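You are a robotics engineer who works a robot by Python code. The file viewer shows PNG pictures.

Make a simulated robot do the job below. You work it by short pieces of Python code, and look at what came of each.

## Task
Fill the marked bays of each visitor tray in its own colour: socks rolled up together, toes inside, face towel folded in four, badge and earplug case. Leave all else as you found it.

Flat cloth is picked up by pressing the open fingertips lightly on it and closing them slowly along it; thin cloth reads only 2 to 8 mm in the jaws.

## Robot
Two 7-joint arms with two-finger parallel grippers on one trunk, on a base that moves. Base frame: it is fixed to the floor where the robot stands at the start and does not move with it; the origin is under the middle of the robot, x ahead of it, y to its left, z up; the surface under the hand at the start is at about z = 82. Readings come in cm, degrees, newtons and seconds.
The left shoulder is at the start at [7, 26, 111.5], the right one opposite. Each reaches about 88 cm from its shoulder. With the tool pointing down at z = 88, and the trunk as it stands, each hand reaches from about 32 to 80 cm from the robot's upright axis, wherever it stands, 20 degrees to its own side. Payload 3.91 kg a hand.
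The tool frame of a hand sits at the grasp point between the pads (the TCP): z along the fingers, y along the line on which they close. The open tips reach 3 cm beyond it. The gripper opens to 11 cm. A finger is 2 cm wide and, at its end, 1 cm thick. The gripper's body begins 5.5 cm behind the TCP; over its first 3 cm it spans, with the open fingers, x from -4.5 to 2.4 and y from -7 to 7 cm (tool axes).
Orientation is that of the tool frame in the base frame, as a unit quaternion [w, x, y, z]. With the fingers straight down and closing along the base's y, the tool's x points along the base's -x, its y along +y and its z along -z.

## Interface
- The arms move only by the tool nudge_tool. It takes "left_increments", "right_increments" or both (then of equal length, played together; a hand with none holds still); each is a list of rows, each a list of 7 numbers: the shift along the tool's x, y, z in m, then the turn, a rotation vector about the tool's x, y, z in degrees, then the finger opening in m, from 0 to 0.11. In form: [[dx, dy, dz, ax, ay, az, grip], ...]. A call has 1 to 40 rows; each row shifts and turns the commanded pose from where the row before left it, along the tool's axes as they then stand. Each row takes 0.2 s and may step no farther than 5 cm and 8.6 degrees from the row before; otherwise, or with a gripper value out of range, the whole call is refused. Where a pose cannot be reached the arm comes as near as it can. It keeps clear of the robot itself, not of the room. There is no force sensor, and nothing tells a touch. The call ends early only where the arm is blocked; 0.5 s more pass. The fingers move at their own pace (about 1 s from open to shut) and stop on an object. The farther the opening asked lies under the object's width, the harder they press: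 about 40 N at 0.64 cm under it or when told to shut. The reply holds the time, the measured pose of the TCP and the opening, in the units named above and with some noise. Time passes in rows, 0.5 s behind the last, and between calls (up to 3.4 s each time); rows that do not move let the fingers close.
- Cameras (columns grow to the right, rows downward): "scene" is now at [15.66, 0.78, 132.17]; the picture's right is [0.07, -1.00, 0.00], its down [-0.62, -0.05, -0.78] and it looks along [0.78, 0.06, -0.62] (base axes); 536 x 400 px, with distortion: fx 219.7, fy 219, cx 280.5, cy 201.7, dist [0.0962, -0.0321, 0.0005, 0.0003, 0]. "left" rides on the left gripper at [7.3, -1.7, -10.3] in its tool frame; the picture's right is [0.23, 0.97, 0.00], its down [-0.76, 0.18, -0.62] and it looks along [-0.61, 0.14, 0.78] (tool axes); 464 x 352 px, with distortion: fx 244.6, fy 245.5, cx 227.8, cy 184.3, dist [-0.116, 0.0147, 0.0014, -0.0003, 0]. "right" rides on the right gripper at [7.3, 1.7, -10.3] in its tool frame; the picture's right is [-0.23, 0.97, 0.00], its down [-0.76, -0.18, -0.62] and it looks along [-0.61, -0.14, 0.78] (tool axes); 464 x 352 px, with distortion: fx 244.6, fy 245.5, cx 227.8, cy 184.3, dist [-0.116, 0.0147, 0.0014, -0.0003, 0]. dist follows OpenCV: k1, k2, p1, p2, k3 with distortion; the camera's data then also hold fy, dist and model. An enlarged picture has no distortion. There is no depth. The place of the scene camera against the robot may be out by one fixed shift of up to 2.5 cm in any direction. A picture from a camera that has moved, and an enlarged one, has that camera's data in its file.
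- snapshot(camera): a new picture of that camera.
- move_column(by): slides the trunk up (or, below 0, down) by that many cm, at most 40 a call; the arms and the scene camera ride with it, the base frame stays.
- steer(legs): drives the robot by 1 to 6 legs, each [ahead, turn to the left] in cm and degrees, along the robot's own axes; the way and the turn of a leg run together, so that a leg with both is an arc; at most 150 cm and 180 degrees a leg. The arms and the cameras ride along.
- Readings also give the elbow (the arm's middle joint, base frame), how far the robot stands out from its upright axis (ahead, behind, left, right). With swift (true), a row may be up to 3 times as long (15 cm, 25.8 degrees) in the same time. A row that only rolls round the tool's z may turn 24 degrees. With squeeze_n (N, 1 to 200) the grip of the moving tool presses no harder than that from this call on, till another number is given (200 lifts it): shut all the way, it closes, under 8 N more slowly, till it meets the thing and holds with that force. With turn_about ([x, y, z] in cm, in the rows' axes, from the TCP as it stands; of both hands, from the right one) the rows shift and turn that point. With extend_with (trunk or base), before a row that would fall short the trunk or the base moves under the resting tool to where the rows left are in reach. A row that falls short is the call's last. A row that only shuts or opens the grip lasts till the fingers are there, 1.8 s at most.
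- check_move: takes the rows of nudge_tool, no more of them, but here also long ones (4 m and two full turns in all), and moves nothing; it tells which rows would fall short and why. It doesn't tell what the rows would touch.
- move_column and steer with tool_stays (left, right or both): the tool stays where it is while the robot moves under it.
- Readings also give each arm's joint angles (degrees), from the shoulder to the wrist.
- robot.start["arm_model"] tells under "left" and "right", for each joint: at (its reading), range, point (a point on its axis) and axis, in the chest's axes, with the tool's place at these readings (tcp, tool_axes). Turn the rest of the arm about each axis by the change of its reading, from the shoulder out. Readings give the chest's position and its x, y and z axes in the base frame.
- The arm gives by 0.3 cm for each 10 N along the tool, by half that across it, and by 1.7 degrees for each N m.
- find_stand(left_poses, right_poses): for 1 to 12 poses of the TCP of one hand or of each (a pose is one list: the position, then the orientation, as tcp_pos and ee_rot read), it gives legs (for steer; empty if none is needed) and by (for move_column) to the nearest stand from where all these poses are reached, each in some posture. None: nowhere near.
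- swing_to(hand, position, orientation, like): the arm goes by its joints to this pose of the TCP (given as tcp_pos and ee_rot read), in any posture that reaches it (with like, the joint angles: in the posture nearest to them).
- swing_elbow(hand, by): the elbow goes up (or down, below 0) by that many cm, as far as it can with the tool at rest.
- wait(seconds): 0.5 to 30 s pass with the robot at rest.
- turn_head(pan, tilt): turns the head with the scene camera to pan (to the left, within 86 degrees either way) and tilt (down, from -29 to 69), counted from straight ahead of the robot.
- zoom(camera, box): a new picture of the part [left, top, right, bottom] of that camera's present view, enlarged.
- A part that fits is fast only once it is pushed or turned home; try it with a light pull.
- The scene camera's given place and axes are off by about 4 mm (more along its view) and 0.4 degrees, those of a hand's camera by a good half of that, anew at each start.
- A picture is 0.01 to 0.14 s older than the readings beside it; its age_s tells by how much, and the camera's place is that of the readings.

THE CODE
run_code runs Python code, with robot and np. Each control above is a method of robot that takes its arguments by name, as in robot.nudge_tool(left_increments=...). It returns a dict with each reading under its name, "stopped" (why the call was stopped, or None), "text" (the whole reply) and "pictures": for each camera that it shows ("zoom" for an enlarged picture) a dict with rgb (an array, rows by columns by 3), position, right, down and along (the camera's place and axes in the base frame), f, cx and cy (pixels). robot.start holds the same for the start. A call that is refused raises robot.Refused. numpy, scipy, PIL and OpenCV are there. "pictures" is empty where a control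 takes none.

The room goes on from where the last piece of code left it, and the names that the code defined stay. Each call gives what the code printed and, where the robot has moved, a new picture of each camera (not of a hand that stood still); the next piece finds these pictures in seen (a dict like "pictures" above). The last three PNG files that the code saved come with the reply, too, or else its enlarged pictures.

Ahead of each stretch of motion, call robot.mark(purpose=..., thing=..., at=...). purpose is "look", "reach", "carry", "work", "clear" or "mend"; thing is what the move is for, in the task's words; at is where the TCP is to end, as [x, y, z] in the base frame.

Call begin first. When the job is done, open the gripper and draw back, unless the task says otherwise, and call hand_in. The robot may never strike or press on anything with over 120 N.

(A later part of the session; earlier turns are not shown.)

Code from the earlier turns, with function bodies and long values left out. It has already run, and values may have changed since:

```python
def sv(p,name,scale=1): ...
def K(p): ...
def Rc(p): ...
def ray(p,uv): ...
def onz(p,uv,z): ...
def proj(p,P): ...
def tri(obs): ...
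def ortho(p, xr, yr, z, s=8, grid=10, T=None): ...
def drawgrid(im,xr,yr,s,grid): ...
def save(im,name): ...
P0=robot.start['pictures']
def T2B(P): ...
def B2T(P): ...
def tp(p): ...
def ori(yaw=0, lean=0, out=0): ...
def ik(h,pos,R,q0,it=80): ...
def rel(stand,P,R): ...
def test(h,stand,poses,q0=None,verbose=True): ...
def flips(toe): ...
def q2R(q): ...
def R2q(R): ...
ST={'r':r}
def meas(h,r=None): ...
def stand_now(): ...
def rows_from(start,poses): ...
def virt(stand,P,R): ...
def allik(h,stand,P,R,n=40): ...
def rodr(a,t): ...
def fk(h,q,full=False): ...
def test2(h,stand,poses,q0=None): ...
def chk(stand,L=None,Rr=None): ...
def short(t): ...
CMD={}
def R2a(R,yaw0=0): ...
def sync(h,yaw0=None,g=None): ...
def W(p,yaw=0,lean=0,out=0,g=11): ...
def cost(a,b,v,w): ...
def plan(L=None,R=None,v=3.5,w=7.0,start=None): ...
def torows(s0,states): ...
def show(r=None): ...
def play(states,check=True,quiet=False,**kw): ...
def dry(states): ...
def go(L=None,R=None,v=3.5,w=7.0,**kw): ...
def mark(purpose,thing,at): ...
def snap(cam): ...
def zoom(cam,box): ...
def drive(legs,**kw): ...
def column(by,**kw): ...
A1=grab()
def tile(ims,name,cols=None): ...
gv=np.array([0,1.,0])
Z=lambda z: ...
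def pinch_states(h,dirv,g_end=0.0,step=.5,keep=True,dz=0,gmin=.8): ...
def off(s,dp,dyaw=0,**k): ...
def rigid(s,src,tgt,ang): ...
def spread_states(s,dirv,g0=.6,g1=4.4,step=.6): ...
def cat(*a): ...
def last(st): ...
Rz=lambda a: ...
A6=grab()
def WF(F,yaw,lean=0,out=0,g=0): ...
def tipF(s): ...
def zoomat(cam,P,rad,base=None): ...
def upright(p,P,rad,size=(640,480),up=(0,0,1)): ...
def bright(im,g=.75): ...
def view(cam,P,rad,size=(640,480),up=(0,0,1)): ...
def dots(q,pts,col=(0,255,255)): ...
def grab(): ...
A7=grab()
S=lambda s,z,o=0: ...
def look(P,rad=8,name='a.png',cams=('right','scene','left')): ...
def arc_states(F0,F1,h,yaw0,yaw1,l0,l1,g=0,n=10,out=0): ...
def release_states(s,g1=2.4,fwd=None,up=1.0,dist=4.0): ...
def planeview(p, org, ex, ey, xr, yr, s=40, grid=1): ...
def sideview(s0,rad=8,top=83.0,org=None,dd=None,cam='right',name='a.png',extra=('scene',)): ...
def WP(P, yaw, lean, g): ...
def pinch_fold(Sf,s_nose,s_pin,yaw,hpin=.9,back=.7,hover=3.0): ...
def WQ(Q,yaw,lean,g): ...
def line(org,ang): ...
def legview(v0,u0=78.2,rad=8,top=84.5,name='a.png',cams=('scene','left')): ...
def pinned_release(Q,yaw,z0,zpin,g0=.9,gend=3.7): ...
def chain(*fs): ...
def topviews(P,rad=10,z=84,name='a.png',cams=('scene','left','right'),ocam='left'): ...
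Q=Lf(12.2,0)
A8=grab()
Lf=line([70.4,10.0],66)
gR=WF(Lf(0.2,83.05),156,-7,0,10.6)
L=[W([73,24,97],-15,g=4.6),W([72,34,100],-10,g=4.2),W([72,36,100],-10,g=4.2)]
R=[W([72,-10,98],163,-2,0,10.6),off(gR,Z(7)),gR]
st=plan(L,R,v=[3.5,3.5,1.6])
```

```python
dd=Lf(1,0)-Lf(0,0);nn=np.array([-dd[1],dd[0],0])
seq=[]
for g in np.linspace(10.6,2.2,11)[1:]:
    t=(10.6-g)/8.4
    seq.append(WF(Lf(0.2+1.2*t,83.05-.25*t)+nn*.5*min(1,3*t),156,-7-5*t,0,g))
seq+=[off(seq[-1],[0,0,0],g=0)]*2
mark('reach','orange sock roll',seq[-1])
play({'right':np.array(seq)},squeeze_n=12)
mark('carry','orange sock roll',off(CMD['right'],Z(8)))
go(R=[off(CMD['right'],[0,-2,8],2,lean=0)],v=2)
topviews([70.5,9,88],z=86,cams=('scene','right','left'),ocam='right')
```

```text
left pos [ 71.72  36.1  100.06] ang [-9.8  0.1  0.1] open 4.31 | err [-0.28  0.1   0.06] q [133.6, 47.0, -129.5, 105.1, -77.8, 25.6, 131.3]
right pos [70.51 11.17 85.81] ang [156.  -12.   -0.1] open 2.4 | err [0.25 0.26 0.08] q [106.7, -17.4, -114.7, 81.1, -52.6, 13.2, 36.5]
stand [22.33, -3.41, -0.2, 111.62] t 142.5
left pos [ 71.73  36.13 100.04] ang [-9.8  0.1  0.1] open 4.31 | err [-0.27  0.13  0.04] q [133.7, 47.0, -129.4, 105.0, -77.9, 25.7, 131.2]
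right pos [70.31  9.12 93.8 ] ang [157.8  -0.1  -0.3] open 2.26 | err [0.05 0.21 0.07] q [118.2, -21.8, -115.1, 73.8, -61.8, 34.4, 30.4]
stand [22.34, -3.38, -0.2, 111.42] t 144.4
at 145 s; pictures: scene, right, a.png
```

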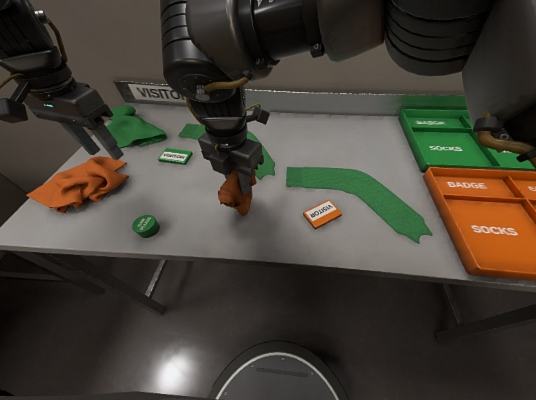

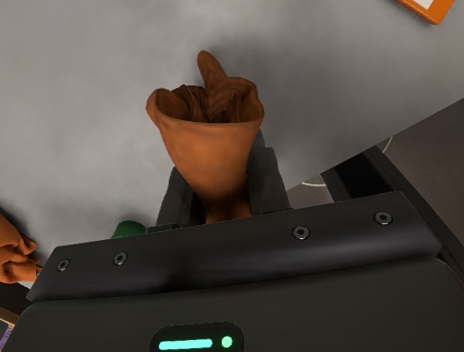

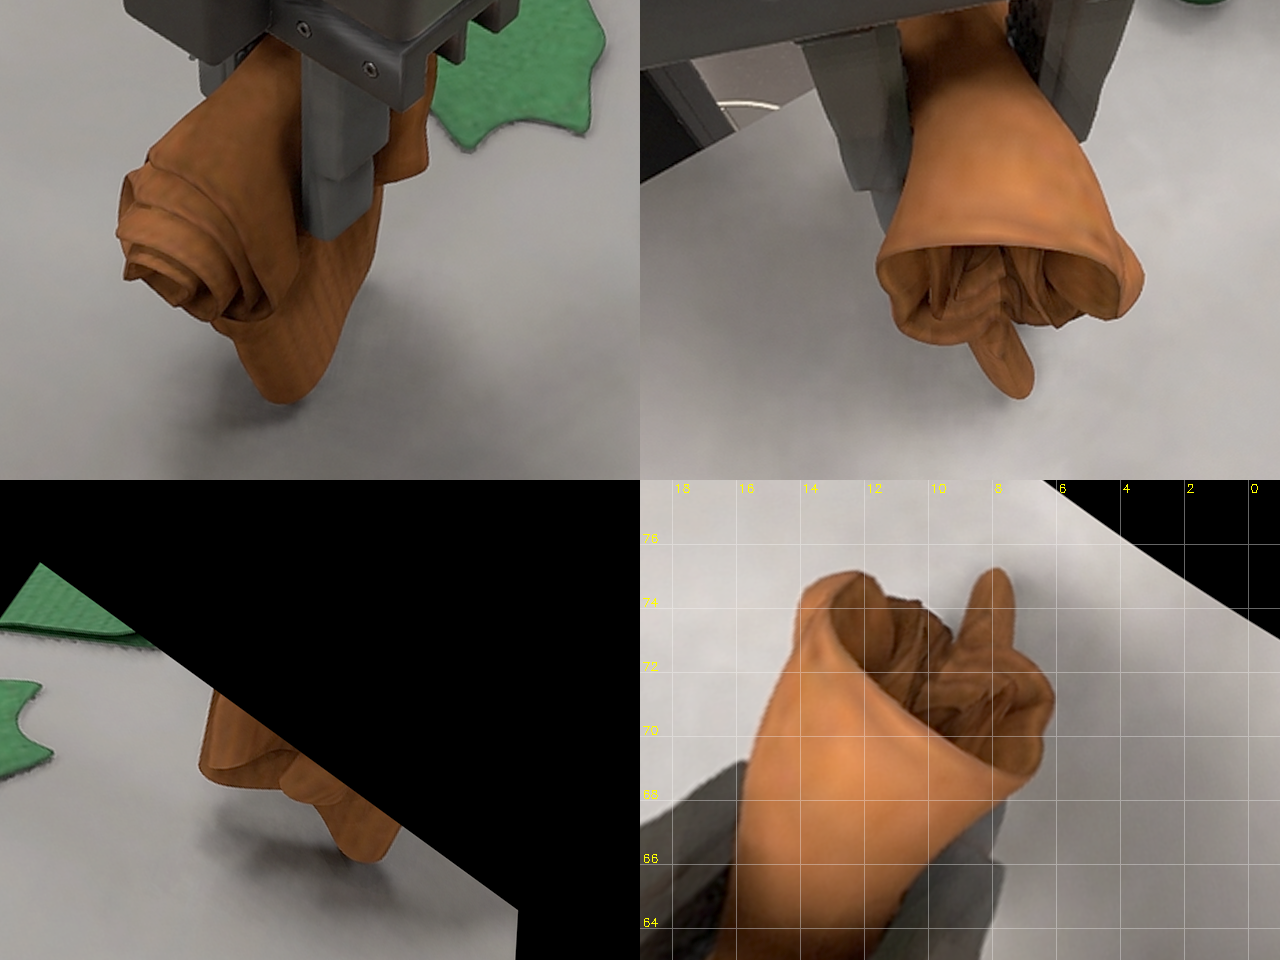

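```python
R=[WF([70,-8,95],165,3),WF([69.3,-36,94.5],178,12),WF([69.2,-48,89.5],180,24),WF([69.2,-52,86.5],180,36),WF([69.2,-53,84.9],180,43)]
st=plan(R=R,v=[3.5,3.8,3,1.6,1.0]);dry(st)
mark('carry','orange sock roll',R[-1])
play(st)
r=robot.turn_head(pan=-25,tilt=50);ST['r']=r
topviews([69,-51,84],z=84,cams=('scene','right'),ocam='right')
```

```text
24 rows every row is in reach
left pos [ 71.75  36.08 100.05] ang [-9.8  0.1  0.1] open 4.31 | err [-0.25  0.08  0.05] q [133.7, 47.0, -129.4, 105.1, -77.9, 25.6, 131.2]
right pos [ 69.39 -50.93  87.2 ] ang [179.7  43.2  -0.4] open 2.01 | err [0.19 0.03 0.11] q [115.1, 28.6, -147.0, 111.4, -83.2, -6.4, -16.0]
stand [22.48, -3.53, -0.2, 111.54] t 152.8
at 154 s; pictures: scene, right, a.png
```

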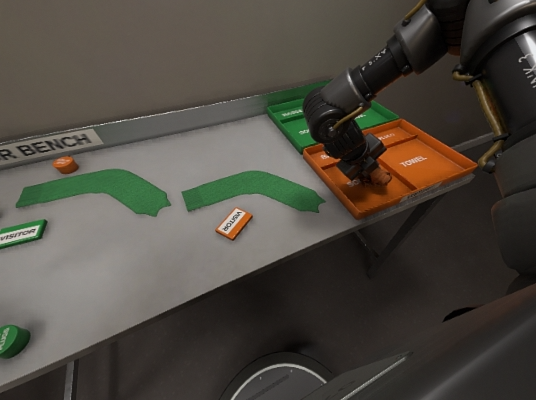

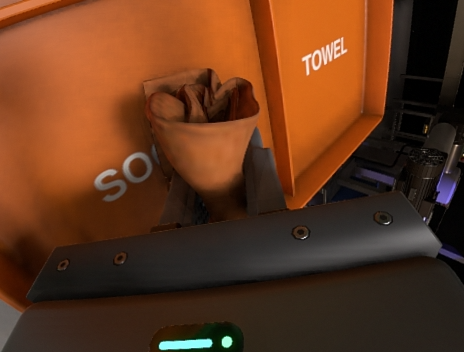

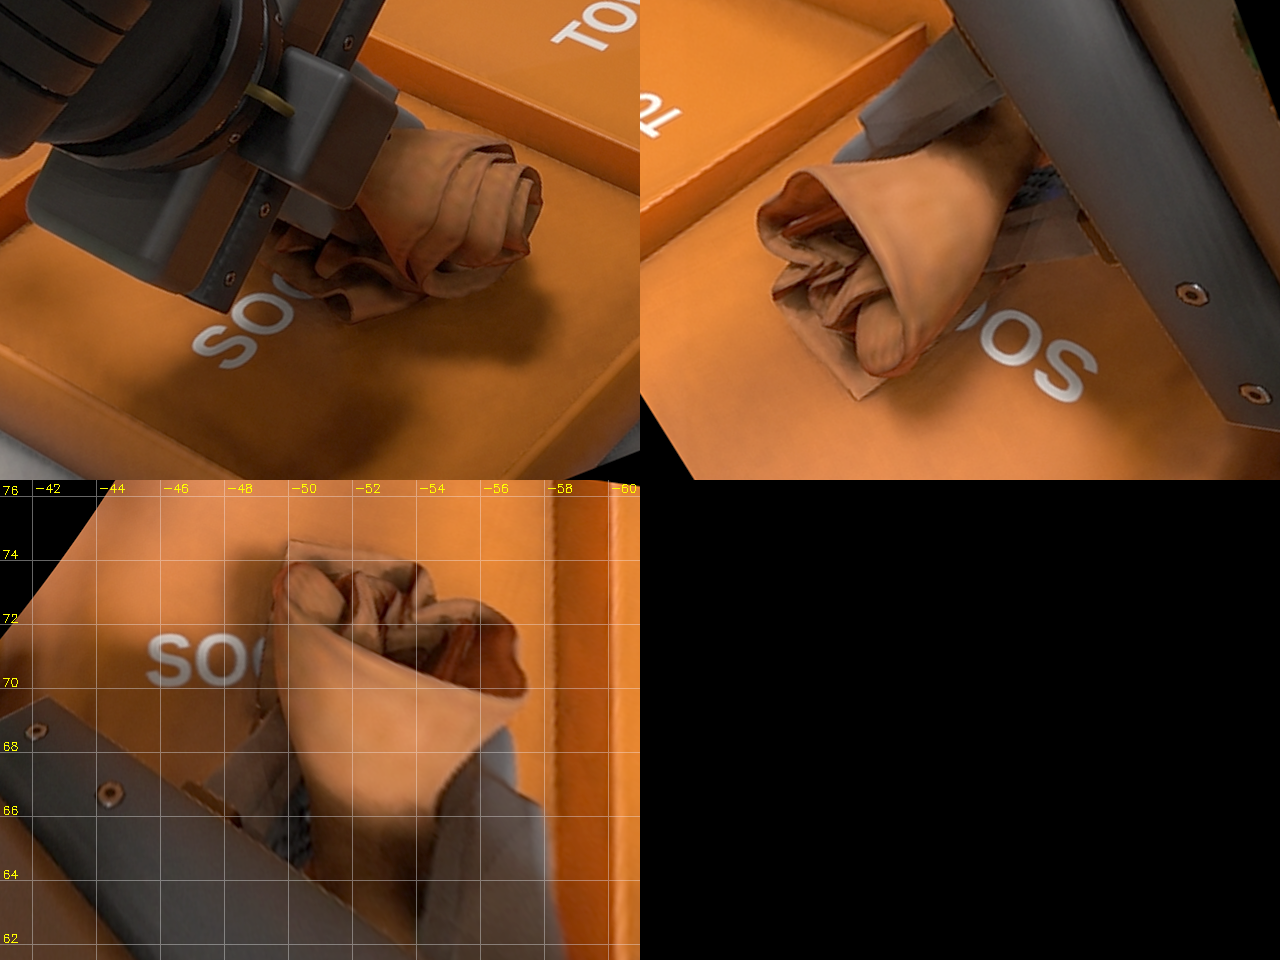

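```python
def WQr(Q,yaw,lean,g): return WF(np.array(Q,float)-ori(yaw,lean)[:,1]*g/2,yaw,lean,0,g)
seq=[WQr([69.2,v,85.6],180,l,g) for g,l,v in [(3.0,37,-53.7),(3.8,30,-53.7),(4.7,23,-53.7),(5.7,16,-53.8),(6.8,9,-54),(8,3,-54.3),(8.6,0,-54.6)]]
st=chain(lambda:{'right':np.array(seq)},lambda:plan(R=[off(CMD['right'],[0,0,5],g=9.5),W([71,-44,100],170,0,0,6)],v=[2,3]))
dry(st);mark('clear','orange sock roll',st['right'][-1])
play(st,squeeze_n=200)
topviews([69,-51,84],z=84,cams=('scene','right'),ocam='right')
```

```text
15 rows every row is in reach
left pos [ 71.75  36.06 100.07] ang [-9.8  0.1  0.1] open 4.31 | err [-0.25  0.06  0.07] q [133.7, 47.0, -129.4, 105.1, -77.9, 25.6, 131.2]
right pos [ 70.89 -43.82 100.1 ] ang [170.2   0.   -0.3] open 5.97 | err [-0.11  0.18  0.1 ] q [134.4, 47.7, -130.1, 106.1, -77.5, 25.4, -29.5]
stand [22.47, -3.54, -0.2, 111.56] t 157.6
at 158 s; pictures: scene, right, a.png
```

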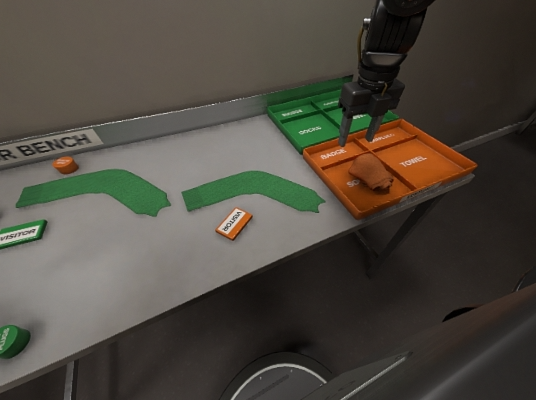

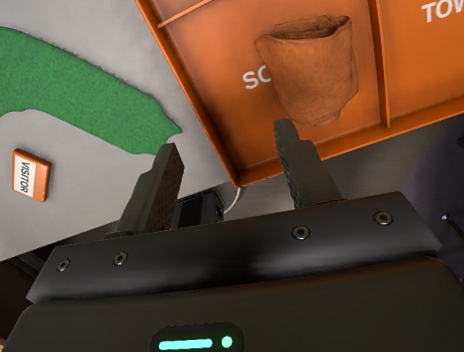

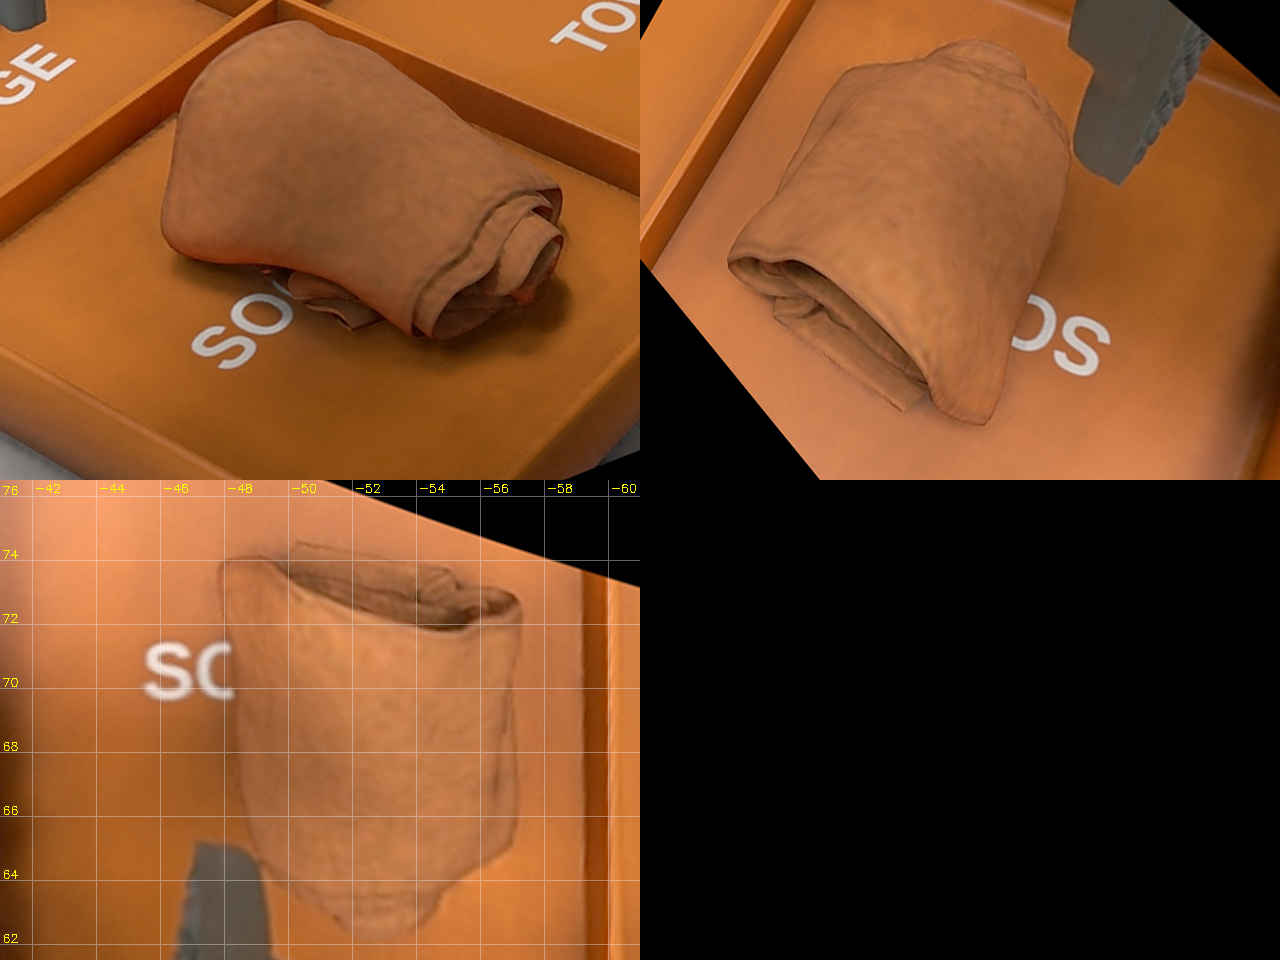

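```python
A9=grab()
tile([ortho(p,(60,92),(-40,4),82.4,s=12,grid=5) for p in (A8['right'],A9['right'],tp(P0['right']),A9['scene'])],'a.png',2)
tile([ortho(p,(78,112),(-2,42),82.4,s=12,grid=5) for p in (A1['left'],A7['right'],A6['left'],A9['scene'])],'b.png',2)
```

```text
at 158 s; pictures: a.png, b.png
```

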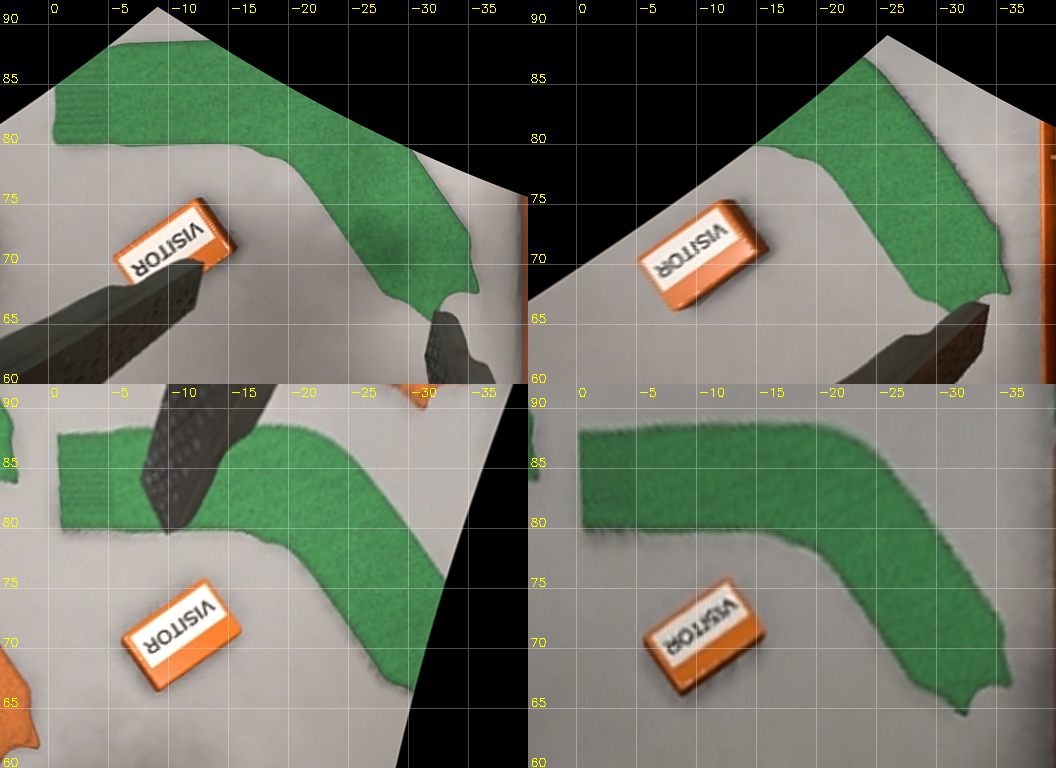

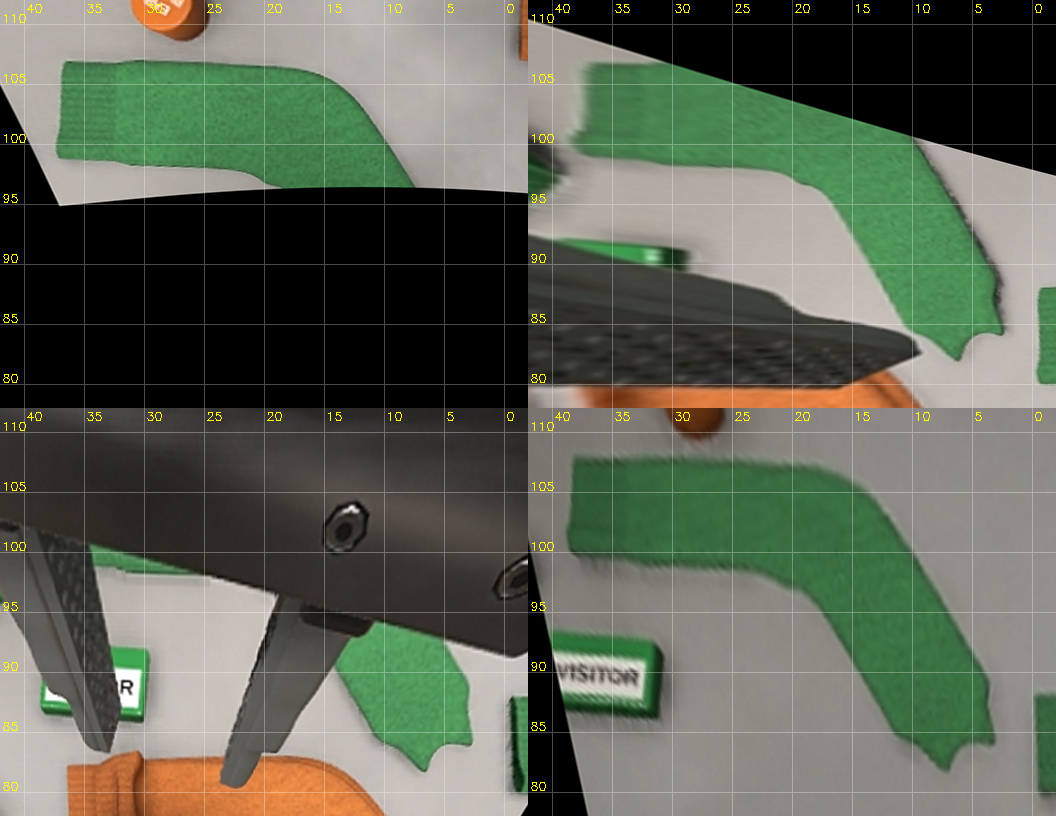

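```python
r=robot.turn_head(pan=5,tilt=50);ST['r']=r
dg=np.array([.802,.598,0]);gg=Rz(1.5)@gv
cL=np.array([84.0,-4.4,0]);cR=np.array([70.05,-31.3,0])
st=plan(L=[W([80,12,98],-3,g=4.2),W(cL+[0,.5,90],1.5,g=4.2),W(cL+Z(85.12),1.5,g=4.2)],R=[W([70.5,-36,96],145,g=4.6),W(cR+Z(90),126.7,g=4.2),W(cR+Z(85.12),126.7,g=4.2)],v=[3.5,3.2,1.4])
dry(st);mark('reach','near green sock',cL+Z(85.12))
play(st)
```

```text
19 rows every row is in reach
left pos [83.75 -4.34 85.27] ang [ 1.6  0.  -0. ] open 4.23 | err [-0.25  0.06  0.15] q [100.9, -12.9, -121.8, 50.7, -69.0, 29.5, 158.0]
right pos [ 70.32 -31.38  85.33] ang [126.7  -0.1  -0.2] open 4.22 | err [ 0.27 -0.08  0.21] q [110.9, 36.5, -122.9, 114.7, -65.2, 6.9, 37.8]
stand [22.46, -3.54, -0.2, 111.52] t 163.6
at 164 s; pictures: scene, right, left
```

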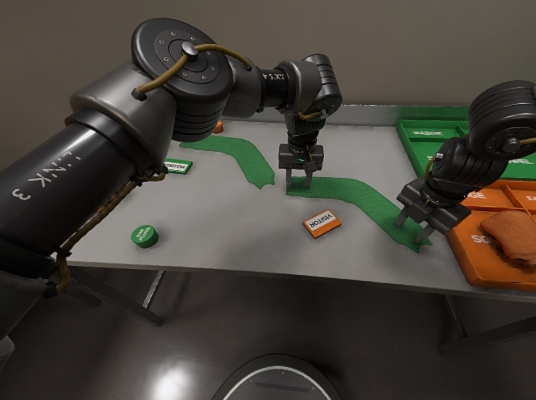

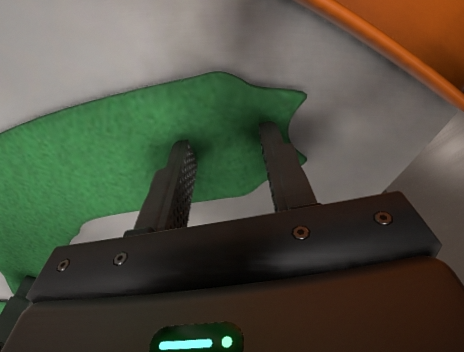

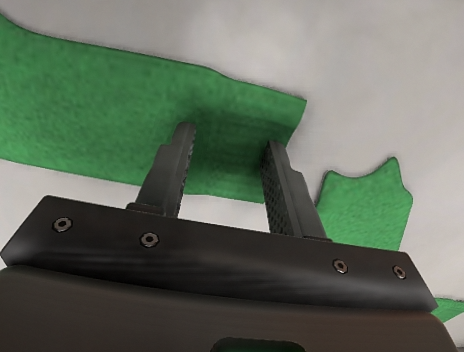

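```python
mark('reach','near green sock',cL-1.7*gg+Z(85.1))
play({'left':pinch_states('left',-gg,dz=-.05),'right':pinch_states('right',dg,dz=-.05)})
PL0=CMD['left'].copy();PR0=CMD['right'].copy()
assert ST['r']['left_opening']>.2 and ST['r']['right_opening']>.2
TL=rigid(PL0,[75.1,-17.4],[92.9,20.7],-3.6);TR=rigid(PR0,[75.1,-17.4],[92.9,20.7],-3.6)
TL[2]=TR[2]=85.3
no=np.array([.853,-.521,0])
sh=no*7+[-22,0,14.5]
mid=lambda a,b:(a+b)/2
L=[off(PL0,[0,1,7]),off(mid(PL0,off(TL,sh)),Z(7)),off(TL,sh)];R=[off(PR0,[0,1,7]),off(mid(PR0,off(TR,sh)),Z(7)),off(TR,sh)]
st=plan(L,R,v=[2.3,3.2,3.2]);dry(st)
mark('carry','near green sock',TL)
play(st)
```

```text
left pos [83.95 -6.13 85.3 ] ang [1.5 0.2 0.2] open 0.3 | err [-0.1  -0.04  0.23] q [100.2, -16.6, -123.9, 45.2, -69.2, 32.3, 156.8]
right pos [ 71.47 -30.2   85.25] ang [126.7  -0.1  -0.3] open 0.29 | err [0.06 0.08 0.18] q [110.0, 34.3, -122.2, 111.7, -65.1, 7.8, 37.5]
stand [22.32, -3.53, -0.2, 111.51] t 166.3
17 rows every row is in reach
left pos [ 86.5   28.04 100.12] ang [-1.7  0.   0.1] open 0.3 | err [-0.01  0.27  0.32] q [121.0, 19.7, -135.1, 64.6, -72.4, 40.2, 128.1]
right pos [72.55  4.62 99.68] ang [123.3   0.   -0. ] open 0.29 | err [ 0.17  0.19 -0.12] q [120.6, -14.8, -109.4, 73.4, -72.0, 36.0, 55.2]
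stand [22.28, -3.46, -0.2, 111.61] t 170.1
at 170 s; pictures: scene, right, left
```

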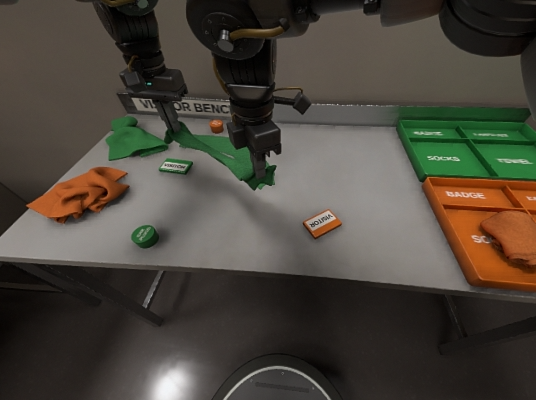

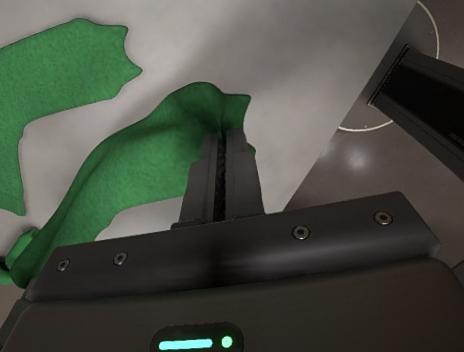

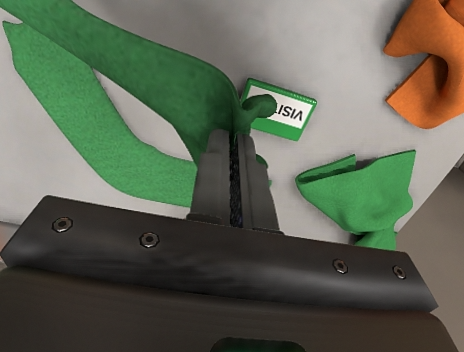

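```python
mark('carry','near green sock',TL)
drive([[21.3,0]])
prof=[(9.4,5.7),(6.4,3.3),(3.9,1.5),(1.7,.4)]
st=plan(L=[off(TL,no*o+Z(h)) for h,o in prof],R=[off(TR,no*o+Z(h)) for h,o in prof],v=[2,1.5,1.3,1])
dry(st);play(st)
A10=grab()
tile([zoom('left',[130,20,370,220])['rgb'],zoom('right',[120,20,360,220])['rgb'],view('scene',[97,20,83],24)['rgb']],'a.png',2)
```

```text
left pos [107.55  27.38 100.01] ang [-2.4 -0.  -0.1] open 0.3 | err [0. 0. 0.] q [121.0, 19.7, -135.2, 64.7, -72.3, 40.2, 127.8]
right pos [93.6   3.95 99.58] ang [122.6  -0.1  -0.1] open 0.29 | err [0. 0. 0.] q [120.6, -14.7, -109.1, 73.6, -72.1, 35.7, 55.8]
stand [43.32, -3.83, -0.5, 111.57] t 172.2
13 rows every row is in reach
left pos [102.74  31.22  87.25] ang [-1.9  0.1  0.1] open 0.3 | err [-0.13  0.01  0.25] q [110.4, 34.3, -127.4, 82.7, -66.6, 19.6, 135.7]
right pos [88.48  7.81 86.98] ang [123.2  -0.2  -0.2] open 0.29 | err [-0.27 -0.06 -0.02] q [107.7, -20.0, -110.9, 79.6, -66.2, 20.8, 67.2]
stand [43.18, -3.67, -0.5, 111.62] t 175.2
at 175 s; pictures: scene, right, left, a.png
```

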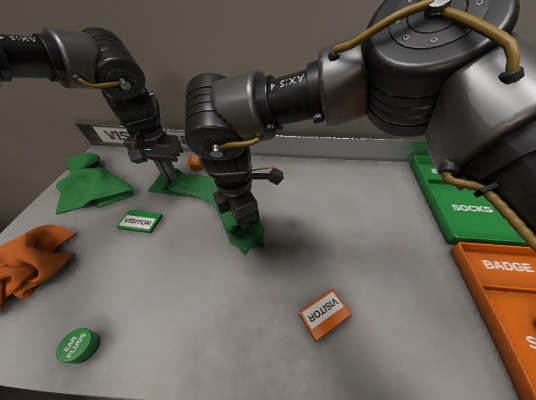

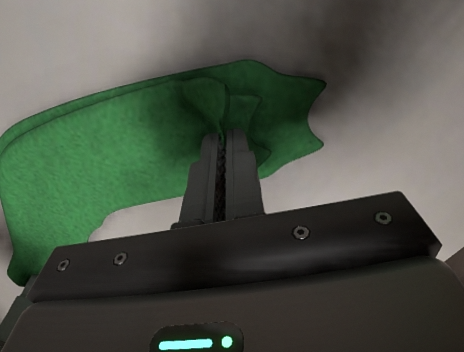

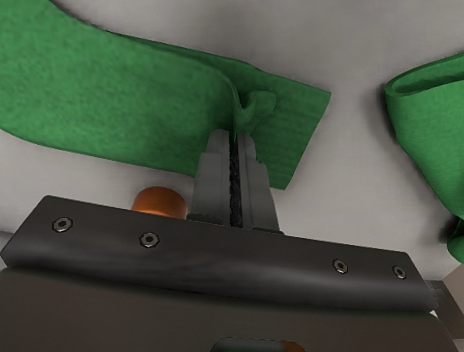

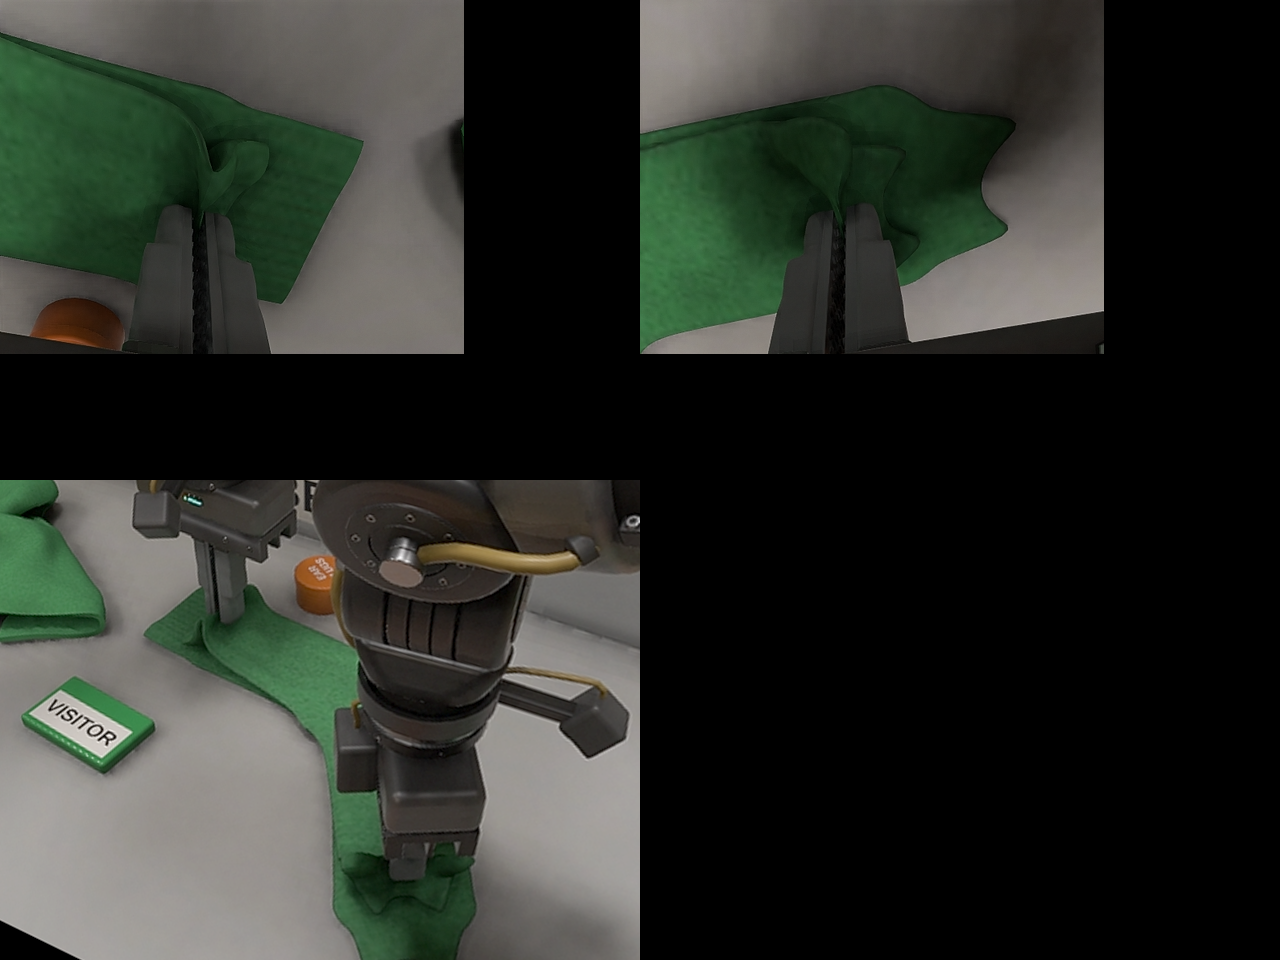

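```python
d2=Rz(-3.6)@dg;g2=Rz(-3.6)@gg
TL[2]=85.22;TR[2]=85.22
s1=plan(L=[TL],R=[off(TR,[.2,-.1,0])],v=1)
s1=cat(s1,{h:s1[h][-1:] for h in s1})
s2={'left':spread_states(s1['left'][-1],g2,.5,4.6,.55),'right':spread_states(s1['right'][-1],-d2,.5,4.6,.55)}
s2=cat(s2,{h:s2[h][-1:] for h in s2})
mark('carry','near green sock',TL)
play(cat(s1,s2))
```

```text
left pos [102.58  33.53  85.45] ang [-2.2 -0.2  0.3] open 4.55 | err [-0.03  0.06  0.23] q [107.1, 37.3, -124.9, 81.0, -67.7, 17.0, 131.2]
right pos [86.76  6.96 85.38] ang [123.3  -0.2   0.1] open 4.54 | err [-0.14  0.11  0.16] q [106.3, -18.4, -111.2, 85.7, -64.5, 17.0, 71.3]
stand [43.12, -3.82, -0.5, 111.57] t 178.5
at 178 s; pictures: scene, right, left
```

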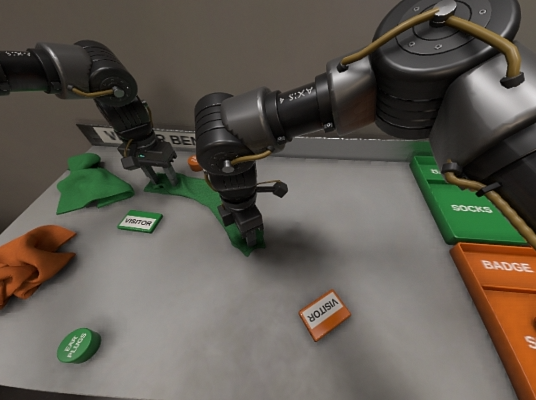

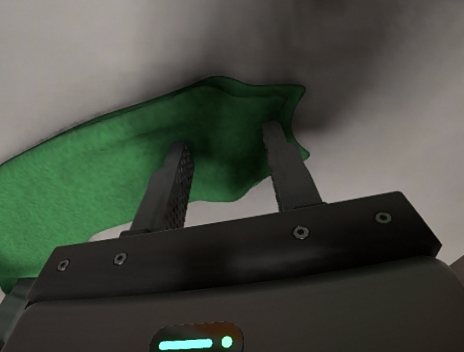

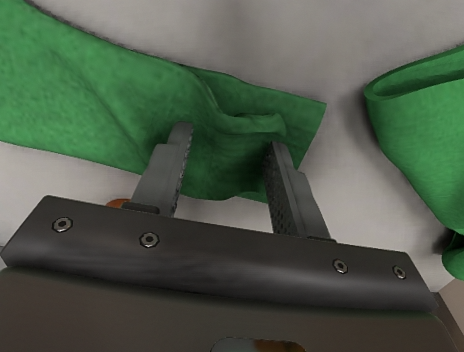

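```python
O=np.array([83.0,4.5,0]);d2=np.array([.8415,.540,0]);n2=np.array([-d2[1],d2[0],0]);YF=-57.3
L=[off(CMD['left'],Z(4.5)),W([96,25,95],-24,g=5),WF(S(3.2,89),YF,4,0,5.6)]
R=[off(CMD['right'],Z(4.5)),W([96,-6,96],123,0,12,g=8),W([103,-10.5,97],123,0,26,g=11)]
st=plan(L,R,v=[2,3.5,3.5]);dry(st)
mark('reach','green socks, toes',L[-1])
play(st)
A11=grab()
tile([view('scene',[102,31,83],10)['rgb'],view('right',S(4,83),9)['rgb'],bright(planeview(A11['left'],O+Z(82.5),d2,n2,(-4,28),(-12,12),20,2)),view('scene',[96,18,83],24)['rgb']],'a.png',2)
```

```text
16 rows every row is in reach
left pos [85.54  6.06 91.8 ] ang [-57.2   4.2  -0.2] open 5.54 | err [ 0.02 -0.05 -0.19] q [116.0, 12.5, -109.4, 123.5, -68.5, 11.6, 142.3]
right pos [102.68 -10.65  97.17] ang [122.8  -0.1  26. ] open 10.96 | err [-0.32 -0.15  0.17] q [111.0, 8.0, -116.9, 64.9, -61.7, 52.0, 32.1]
stand [43.22, -3.77, -0.5, 111.56] t 182.4
at 182 s; pictures: scene, right, left, a.png
```

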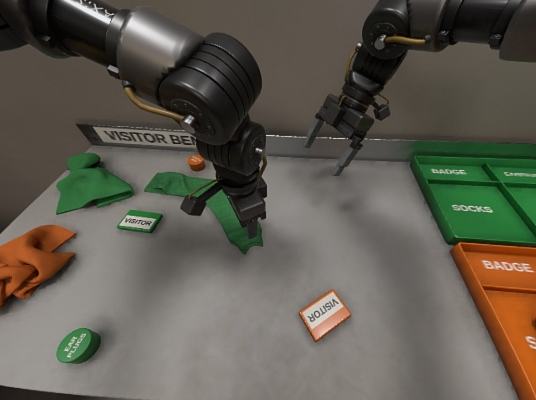

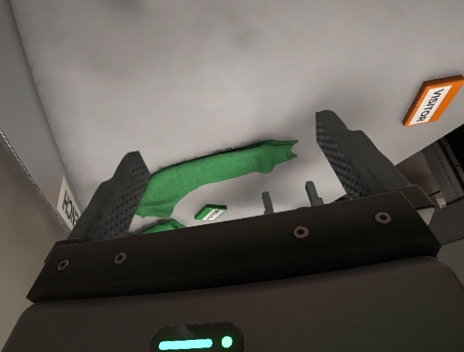

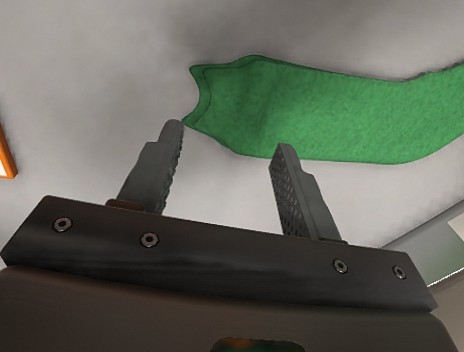

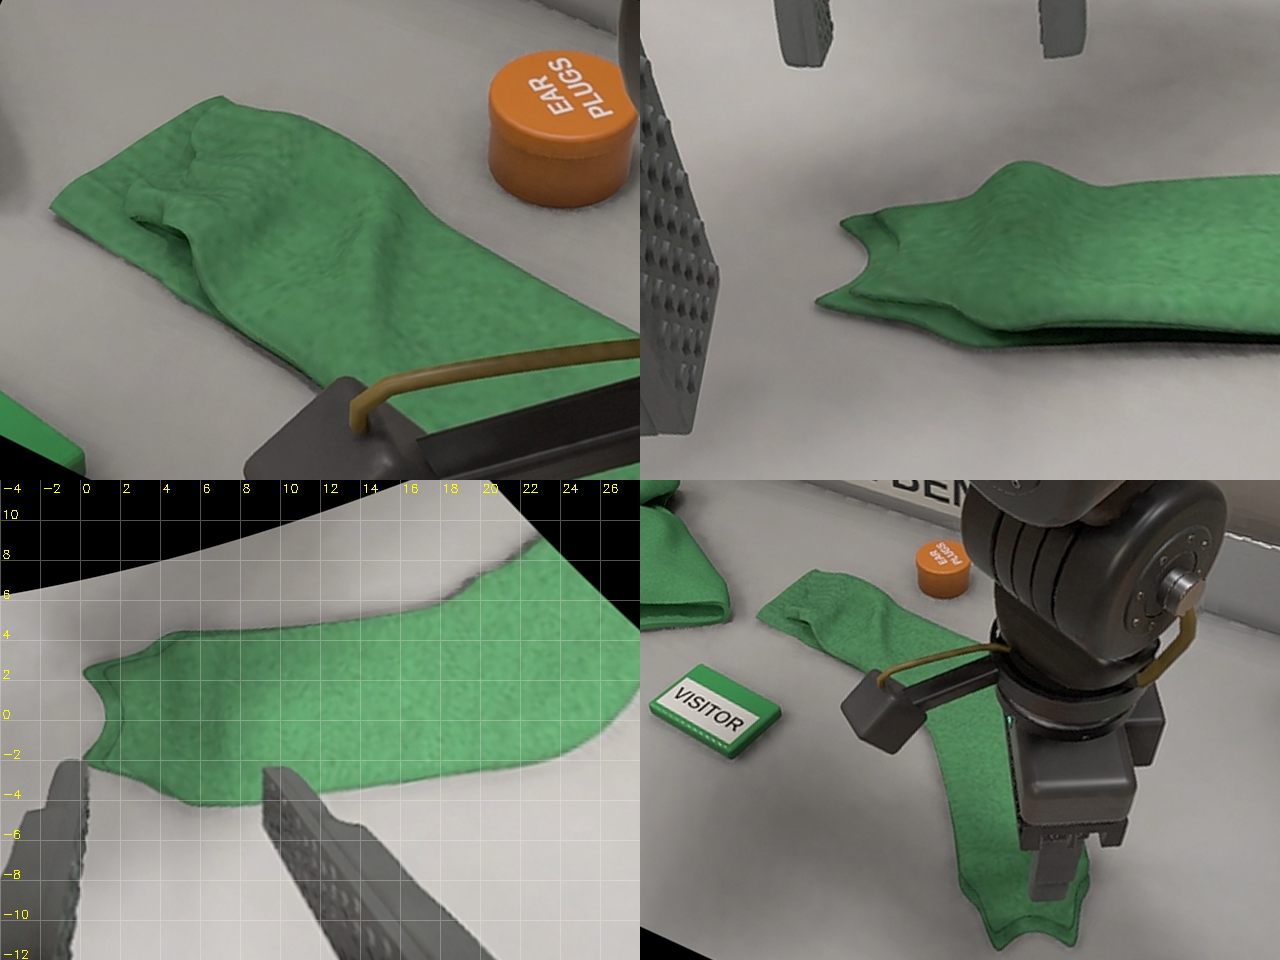

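```python
A11=grab()
tile([bright(ortho(p,(78,112),(-2,42),82.5,s=12,grid=5)) for p in (A11['left'],A11['right'],A11['scene'],A10['right'])],'b.png',2)
print(A11['left']['position'],A11['left']['along'],A11['left']['right'])
```

```text
[ 79.6172562   10.84272177 102.03      ] [ 0.49505754 -0.39912037 -0.7718    ] [0.69192237 0.71835238 0.0724    ]
at 182 s; pictures: b.png
```

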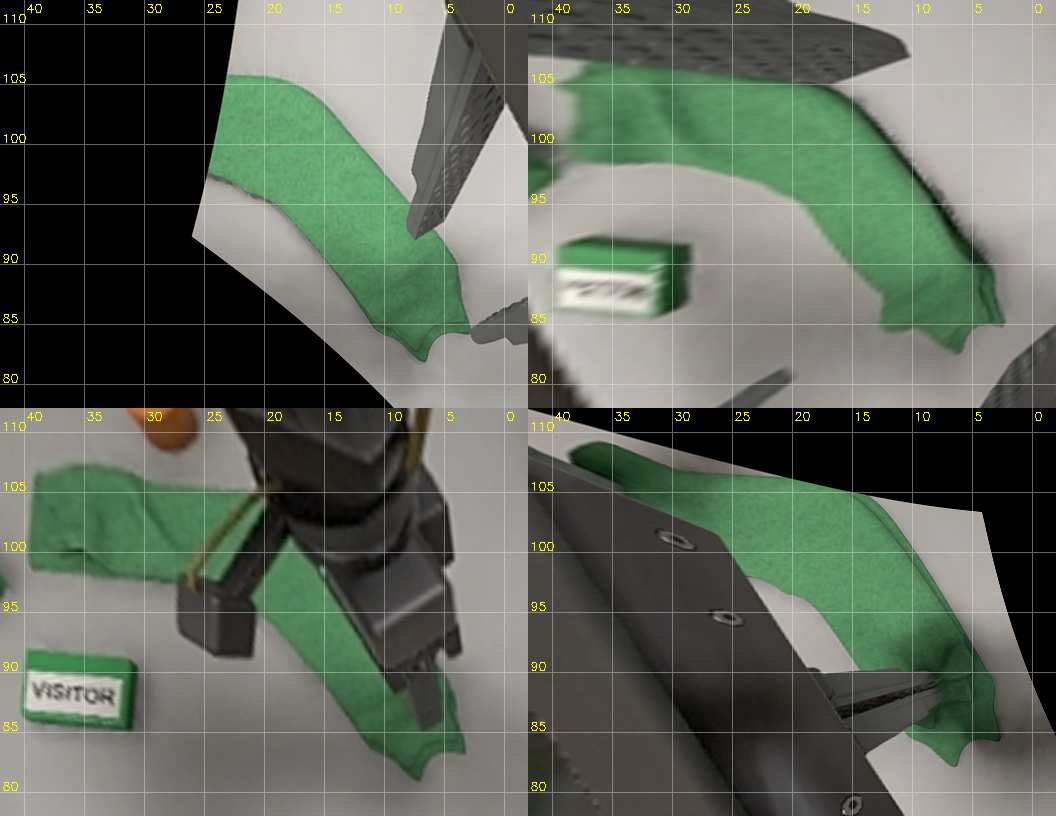

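```python
O=np.array([83.0,4.75,0]);d2=np.array([np.cos(np.radians(38)),np.sin(np.radians(38)),0]);n2=np.array([-d2[1],d2[0],0]);YF=-52
a=WF(S(2.6,82.25,-.1),YF,4,0,5.6)
st=chain(lambda:plan(L=[off(a,Z(2.5)),a],v=[2.5,1.2]),lambda:{'left':CMD['left'][None]},lambda:{'left':pinch_states('left',d2,dz=-.05,gmin=1.2)})
mark('work','green socks, rolling',st['left'][-1])
play(st)
sideview(7,name='a.png')
```

```text
left pos [86.64  7.44 85.32] ang [-51.8   4.4   0.2] open 0.41 | err [-0.04 -0.06  0.13] q [108.3, 12.7, -114.7, 121.0, -67.1, 2.6, 144.1]
right pos [102.66 -10.64  97.19] ang [122.8  -0.1  26. ] open 10.96 | err [-0.34 -0.14  0.19] q [111.1, 7.9, -116.9, 64.9, -61.7, 52.1, 32.1]
stand [43.16, -3.84, -0.5, 111.51] t 191.2
at 191 s; pictures: scene, left, a.png
```

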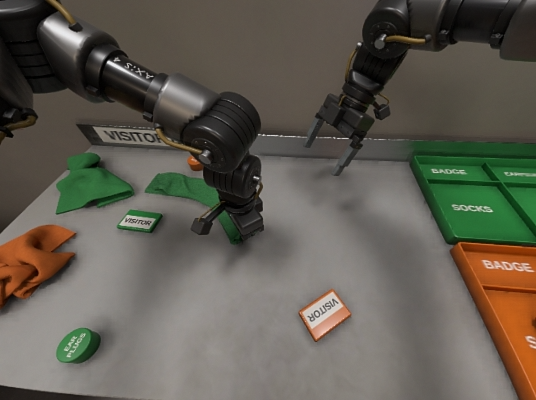

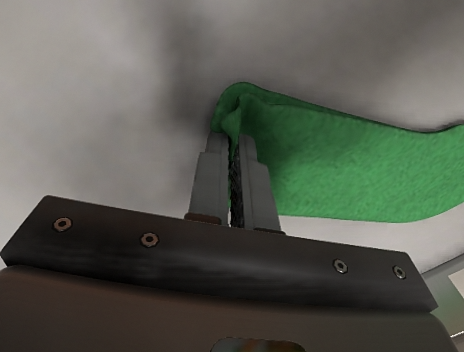

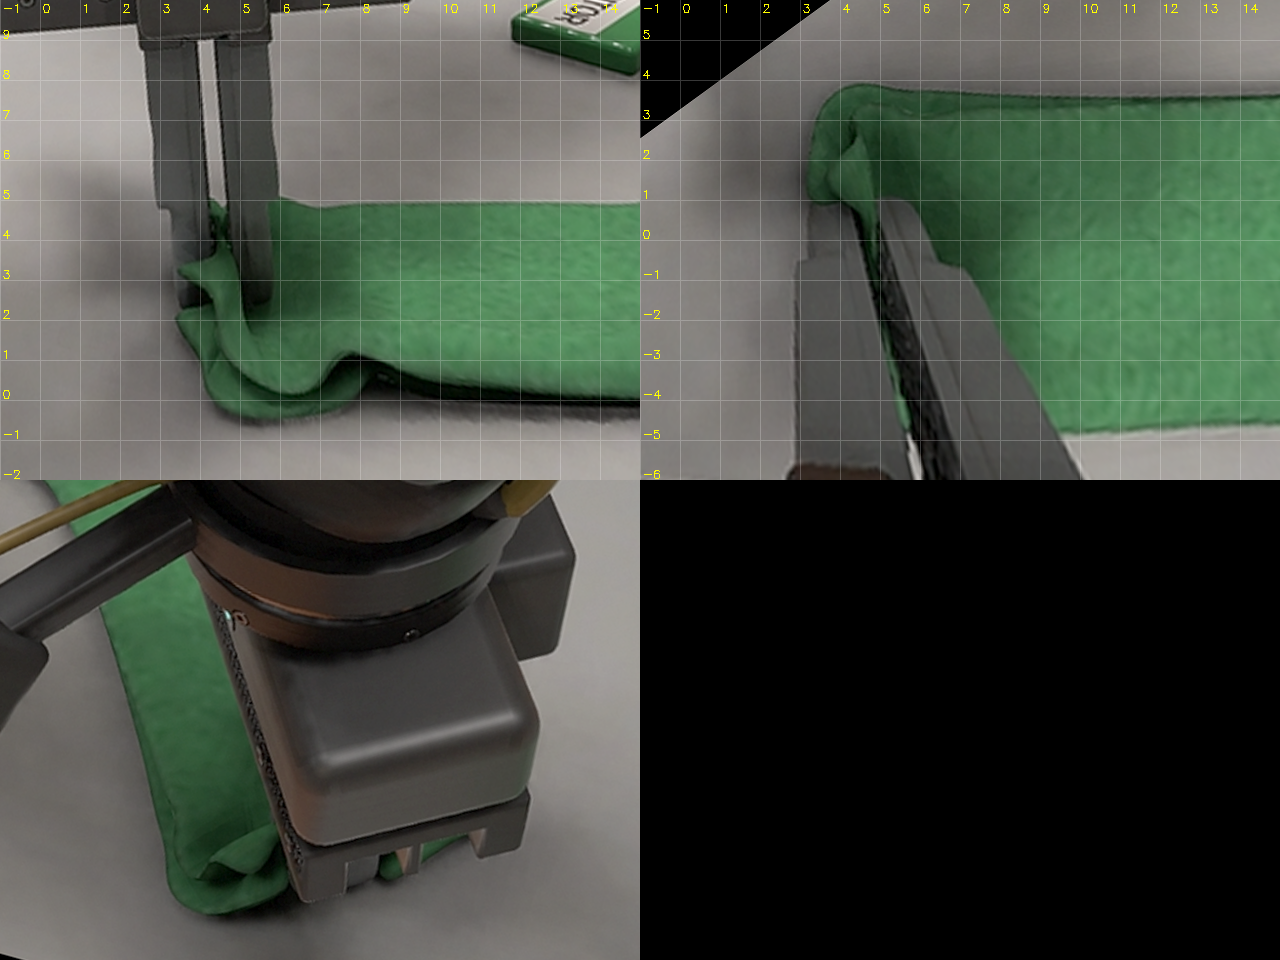

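```python
F0=tipF(CMD['left']);print((F0-O)@d2)
st={'left':arc_states(F0,S(11.5,84.1,-.35),2.7,YF,YF,4,-46,n=11)}
mark('work','green socks, rolling',st['left'][-1])
play(st)
sideview(11,name='a.png')
```

```text
4.799999999999992
left pos [93.91 12.84 86.38] ang [-52.2 -45.6   0.2] open 0.39 | err [-0.07 -0.04  0.2 ] q [99.6, 23.7, -121.7, 77.1, -60.6, 60.2, 95.3]
right pos [102.69 -10.63  97.17] ang [122.8  -0.1  26. ] open 10.96 | err [-0.31 -0.13  0.17] q [111.0, 8.0, -116.9, 65.0, -61.6, 52.0, 32.1]
stand [43.16, -3.89, -0.5, 111.52] t 193.9
at 194 s; pictures: scene, left, a.png
```

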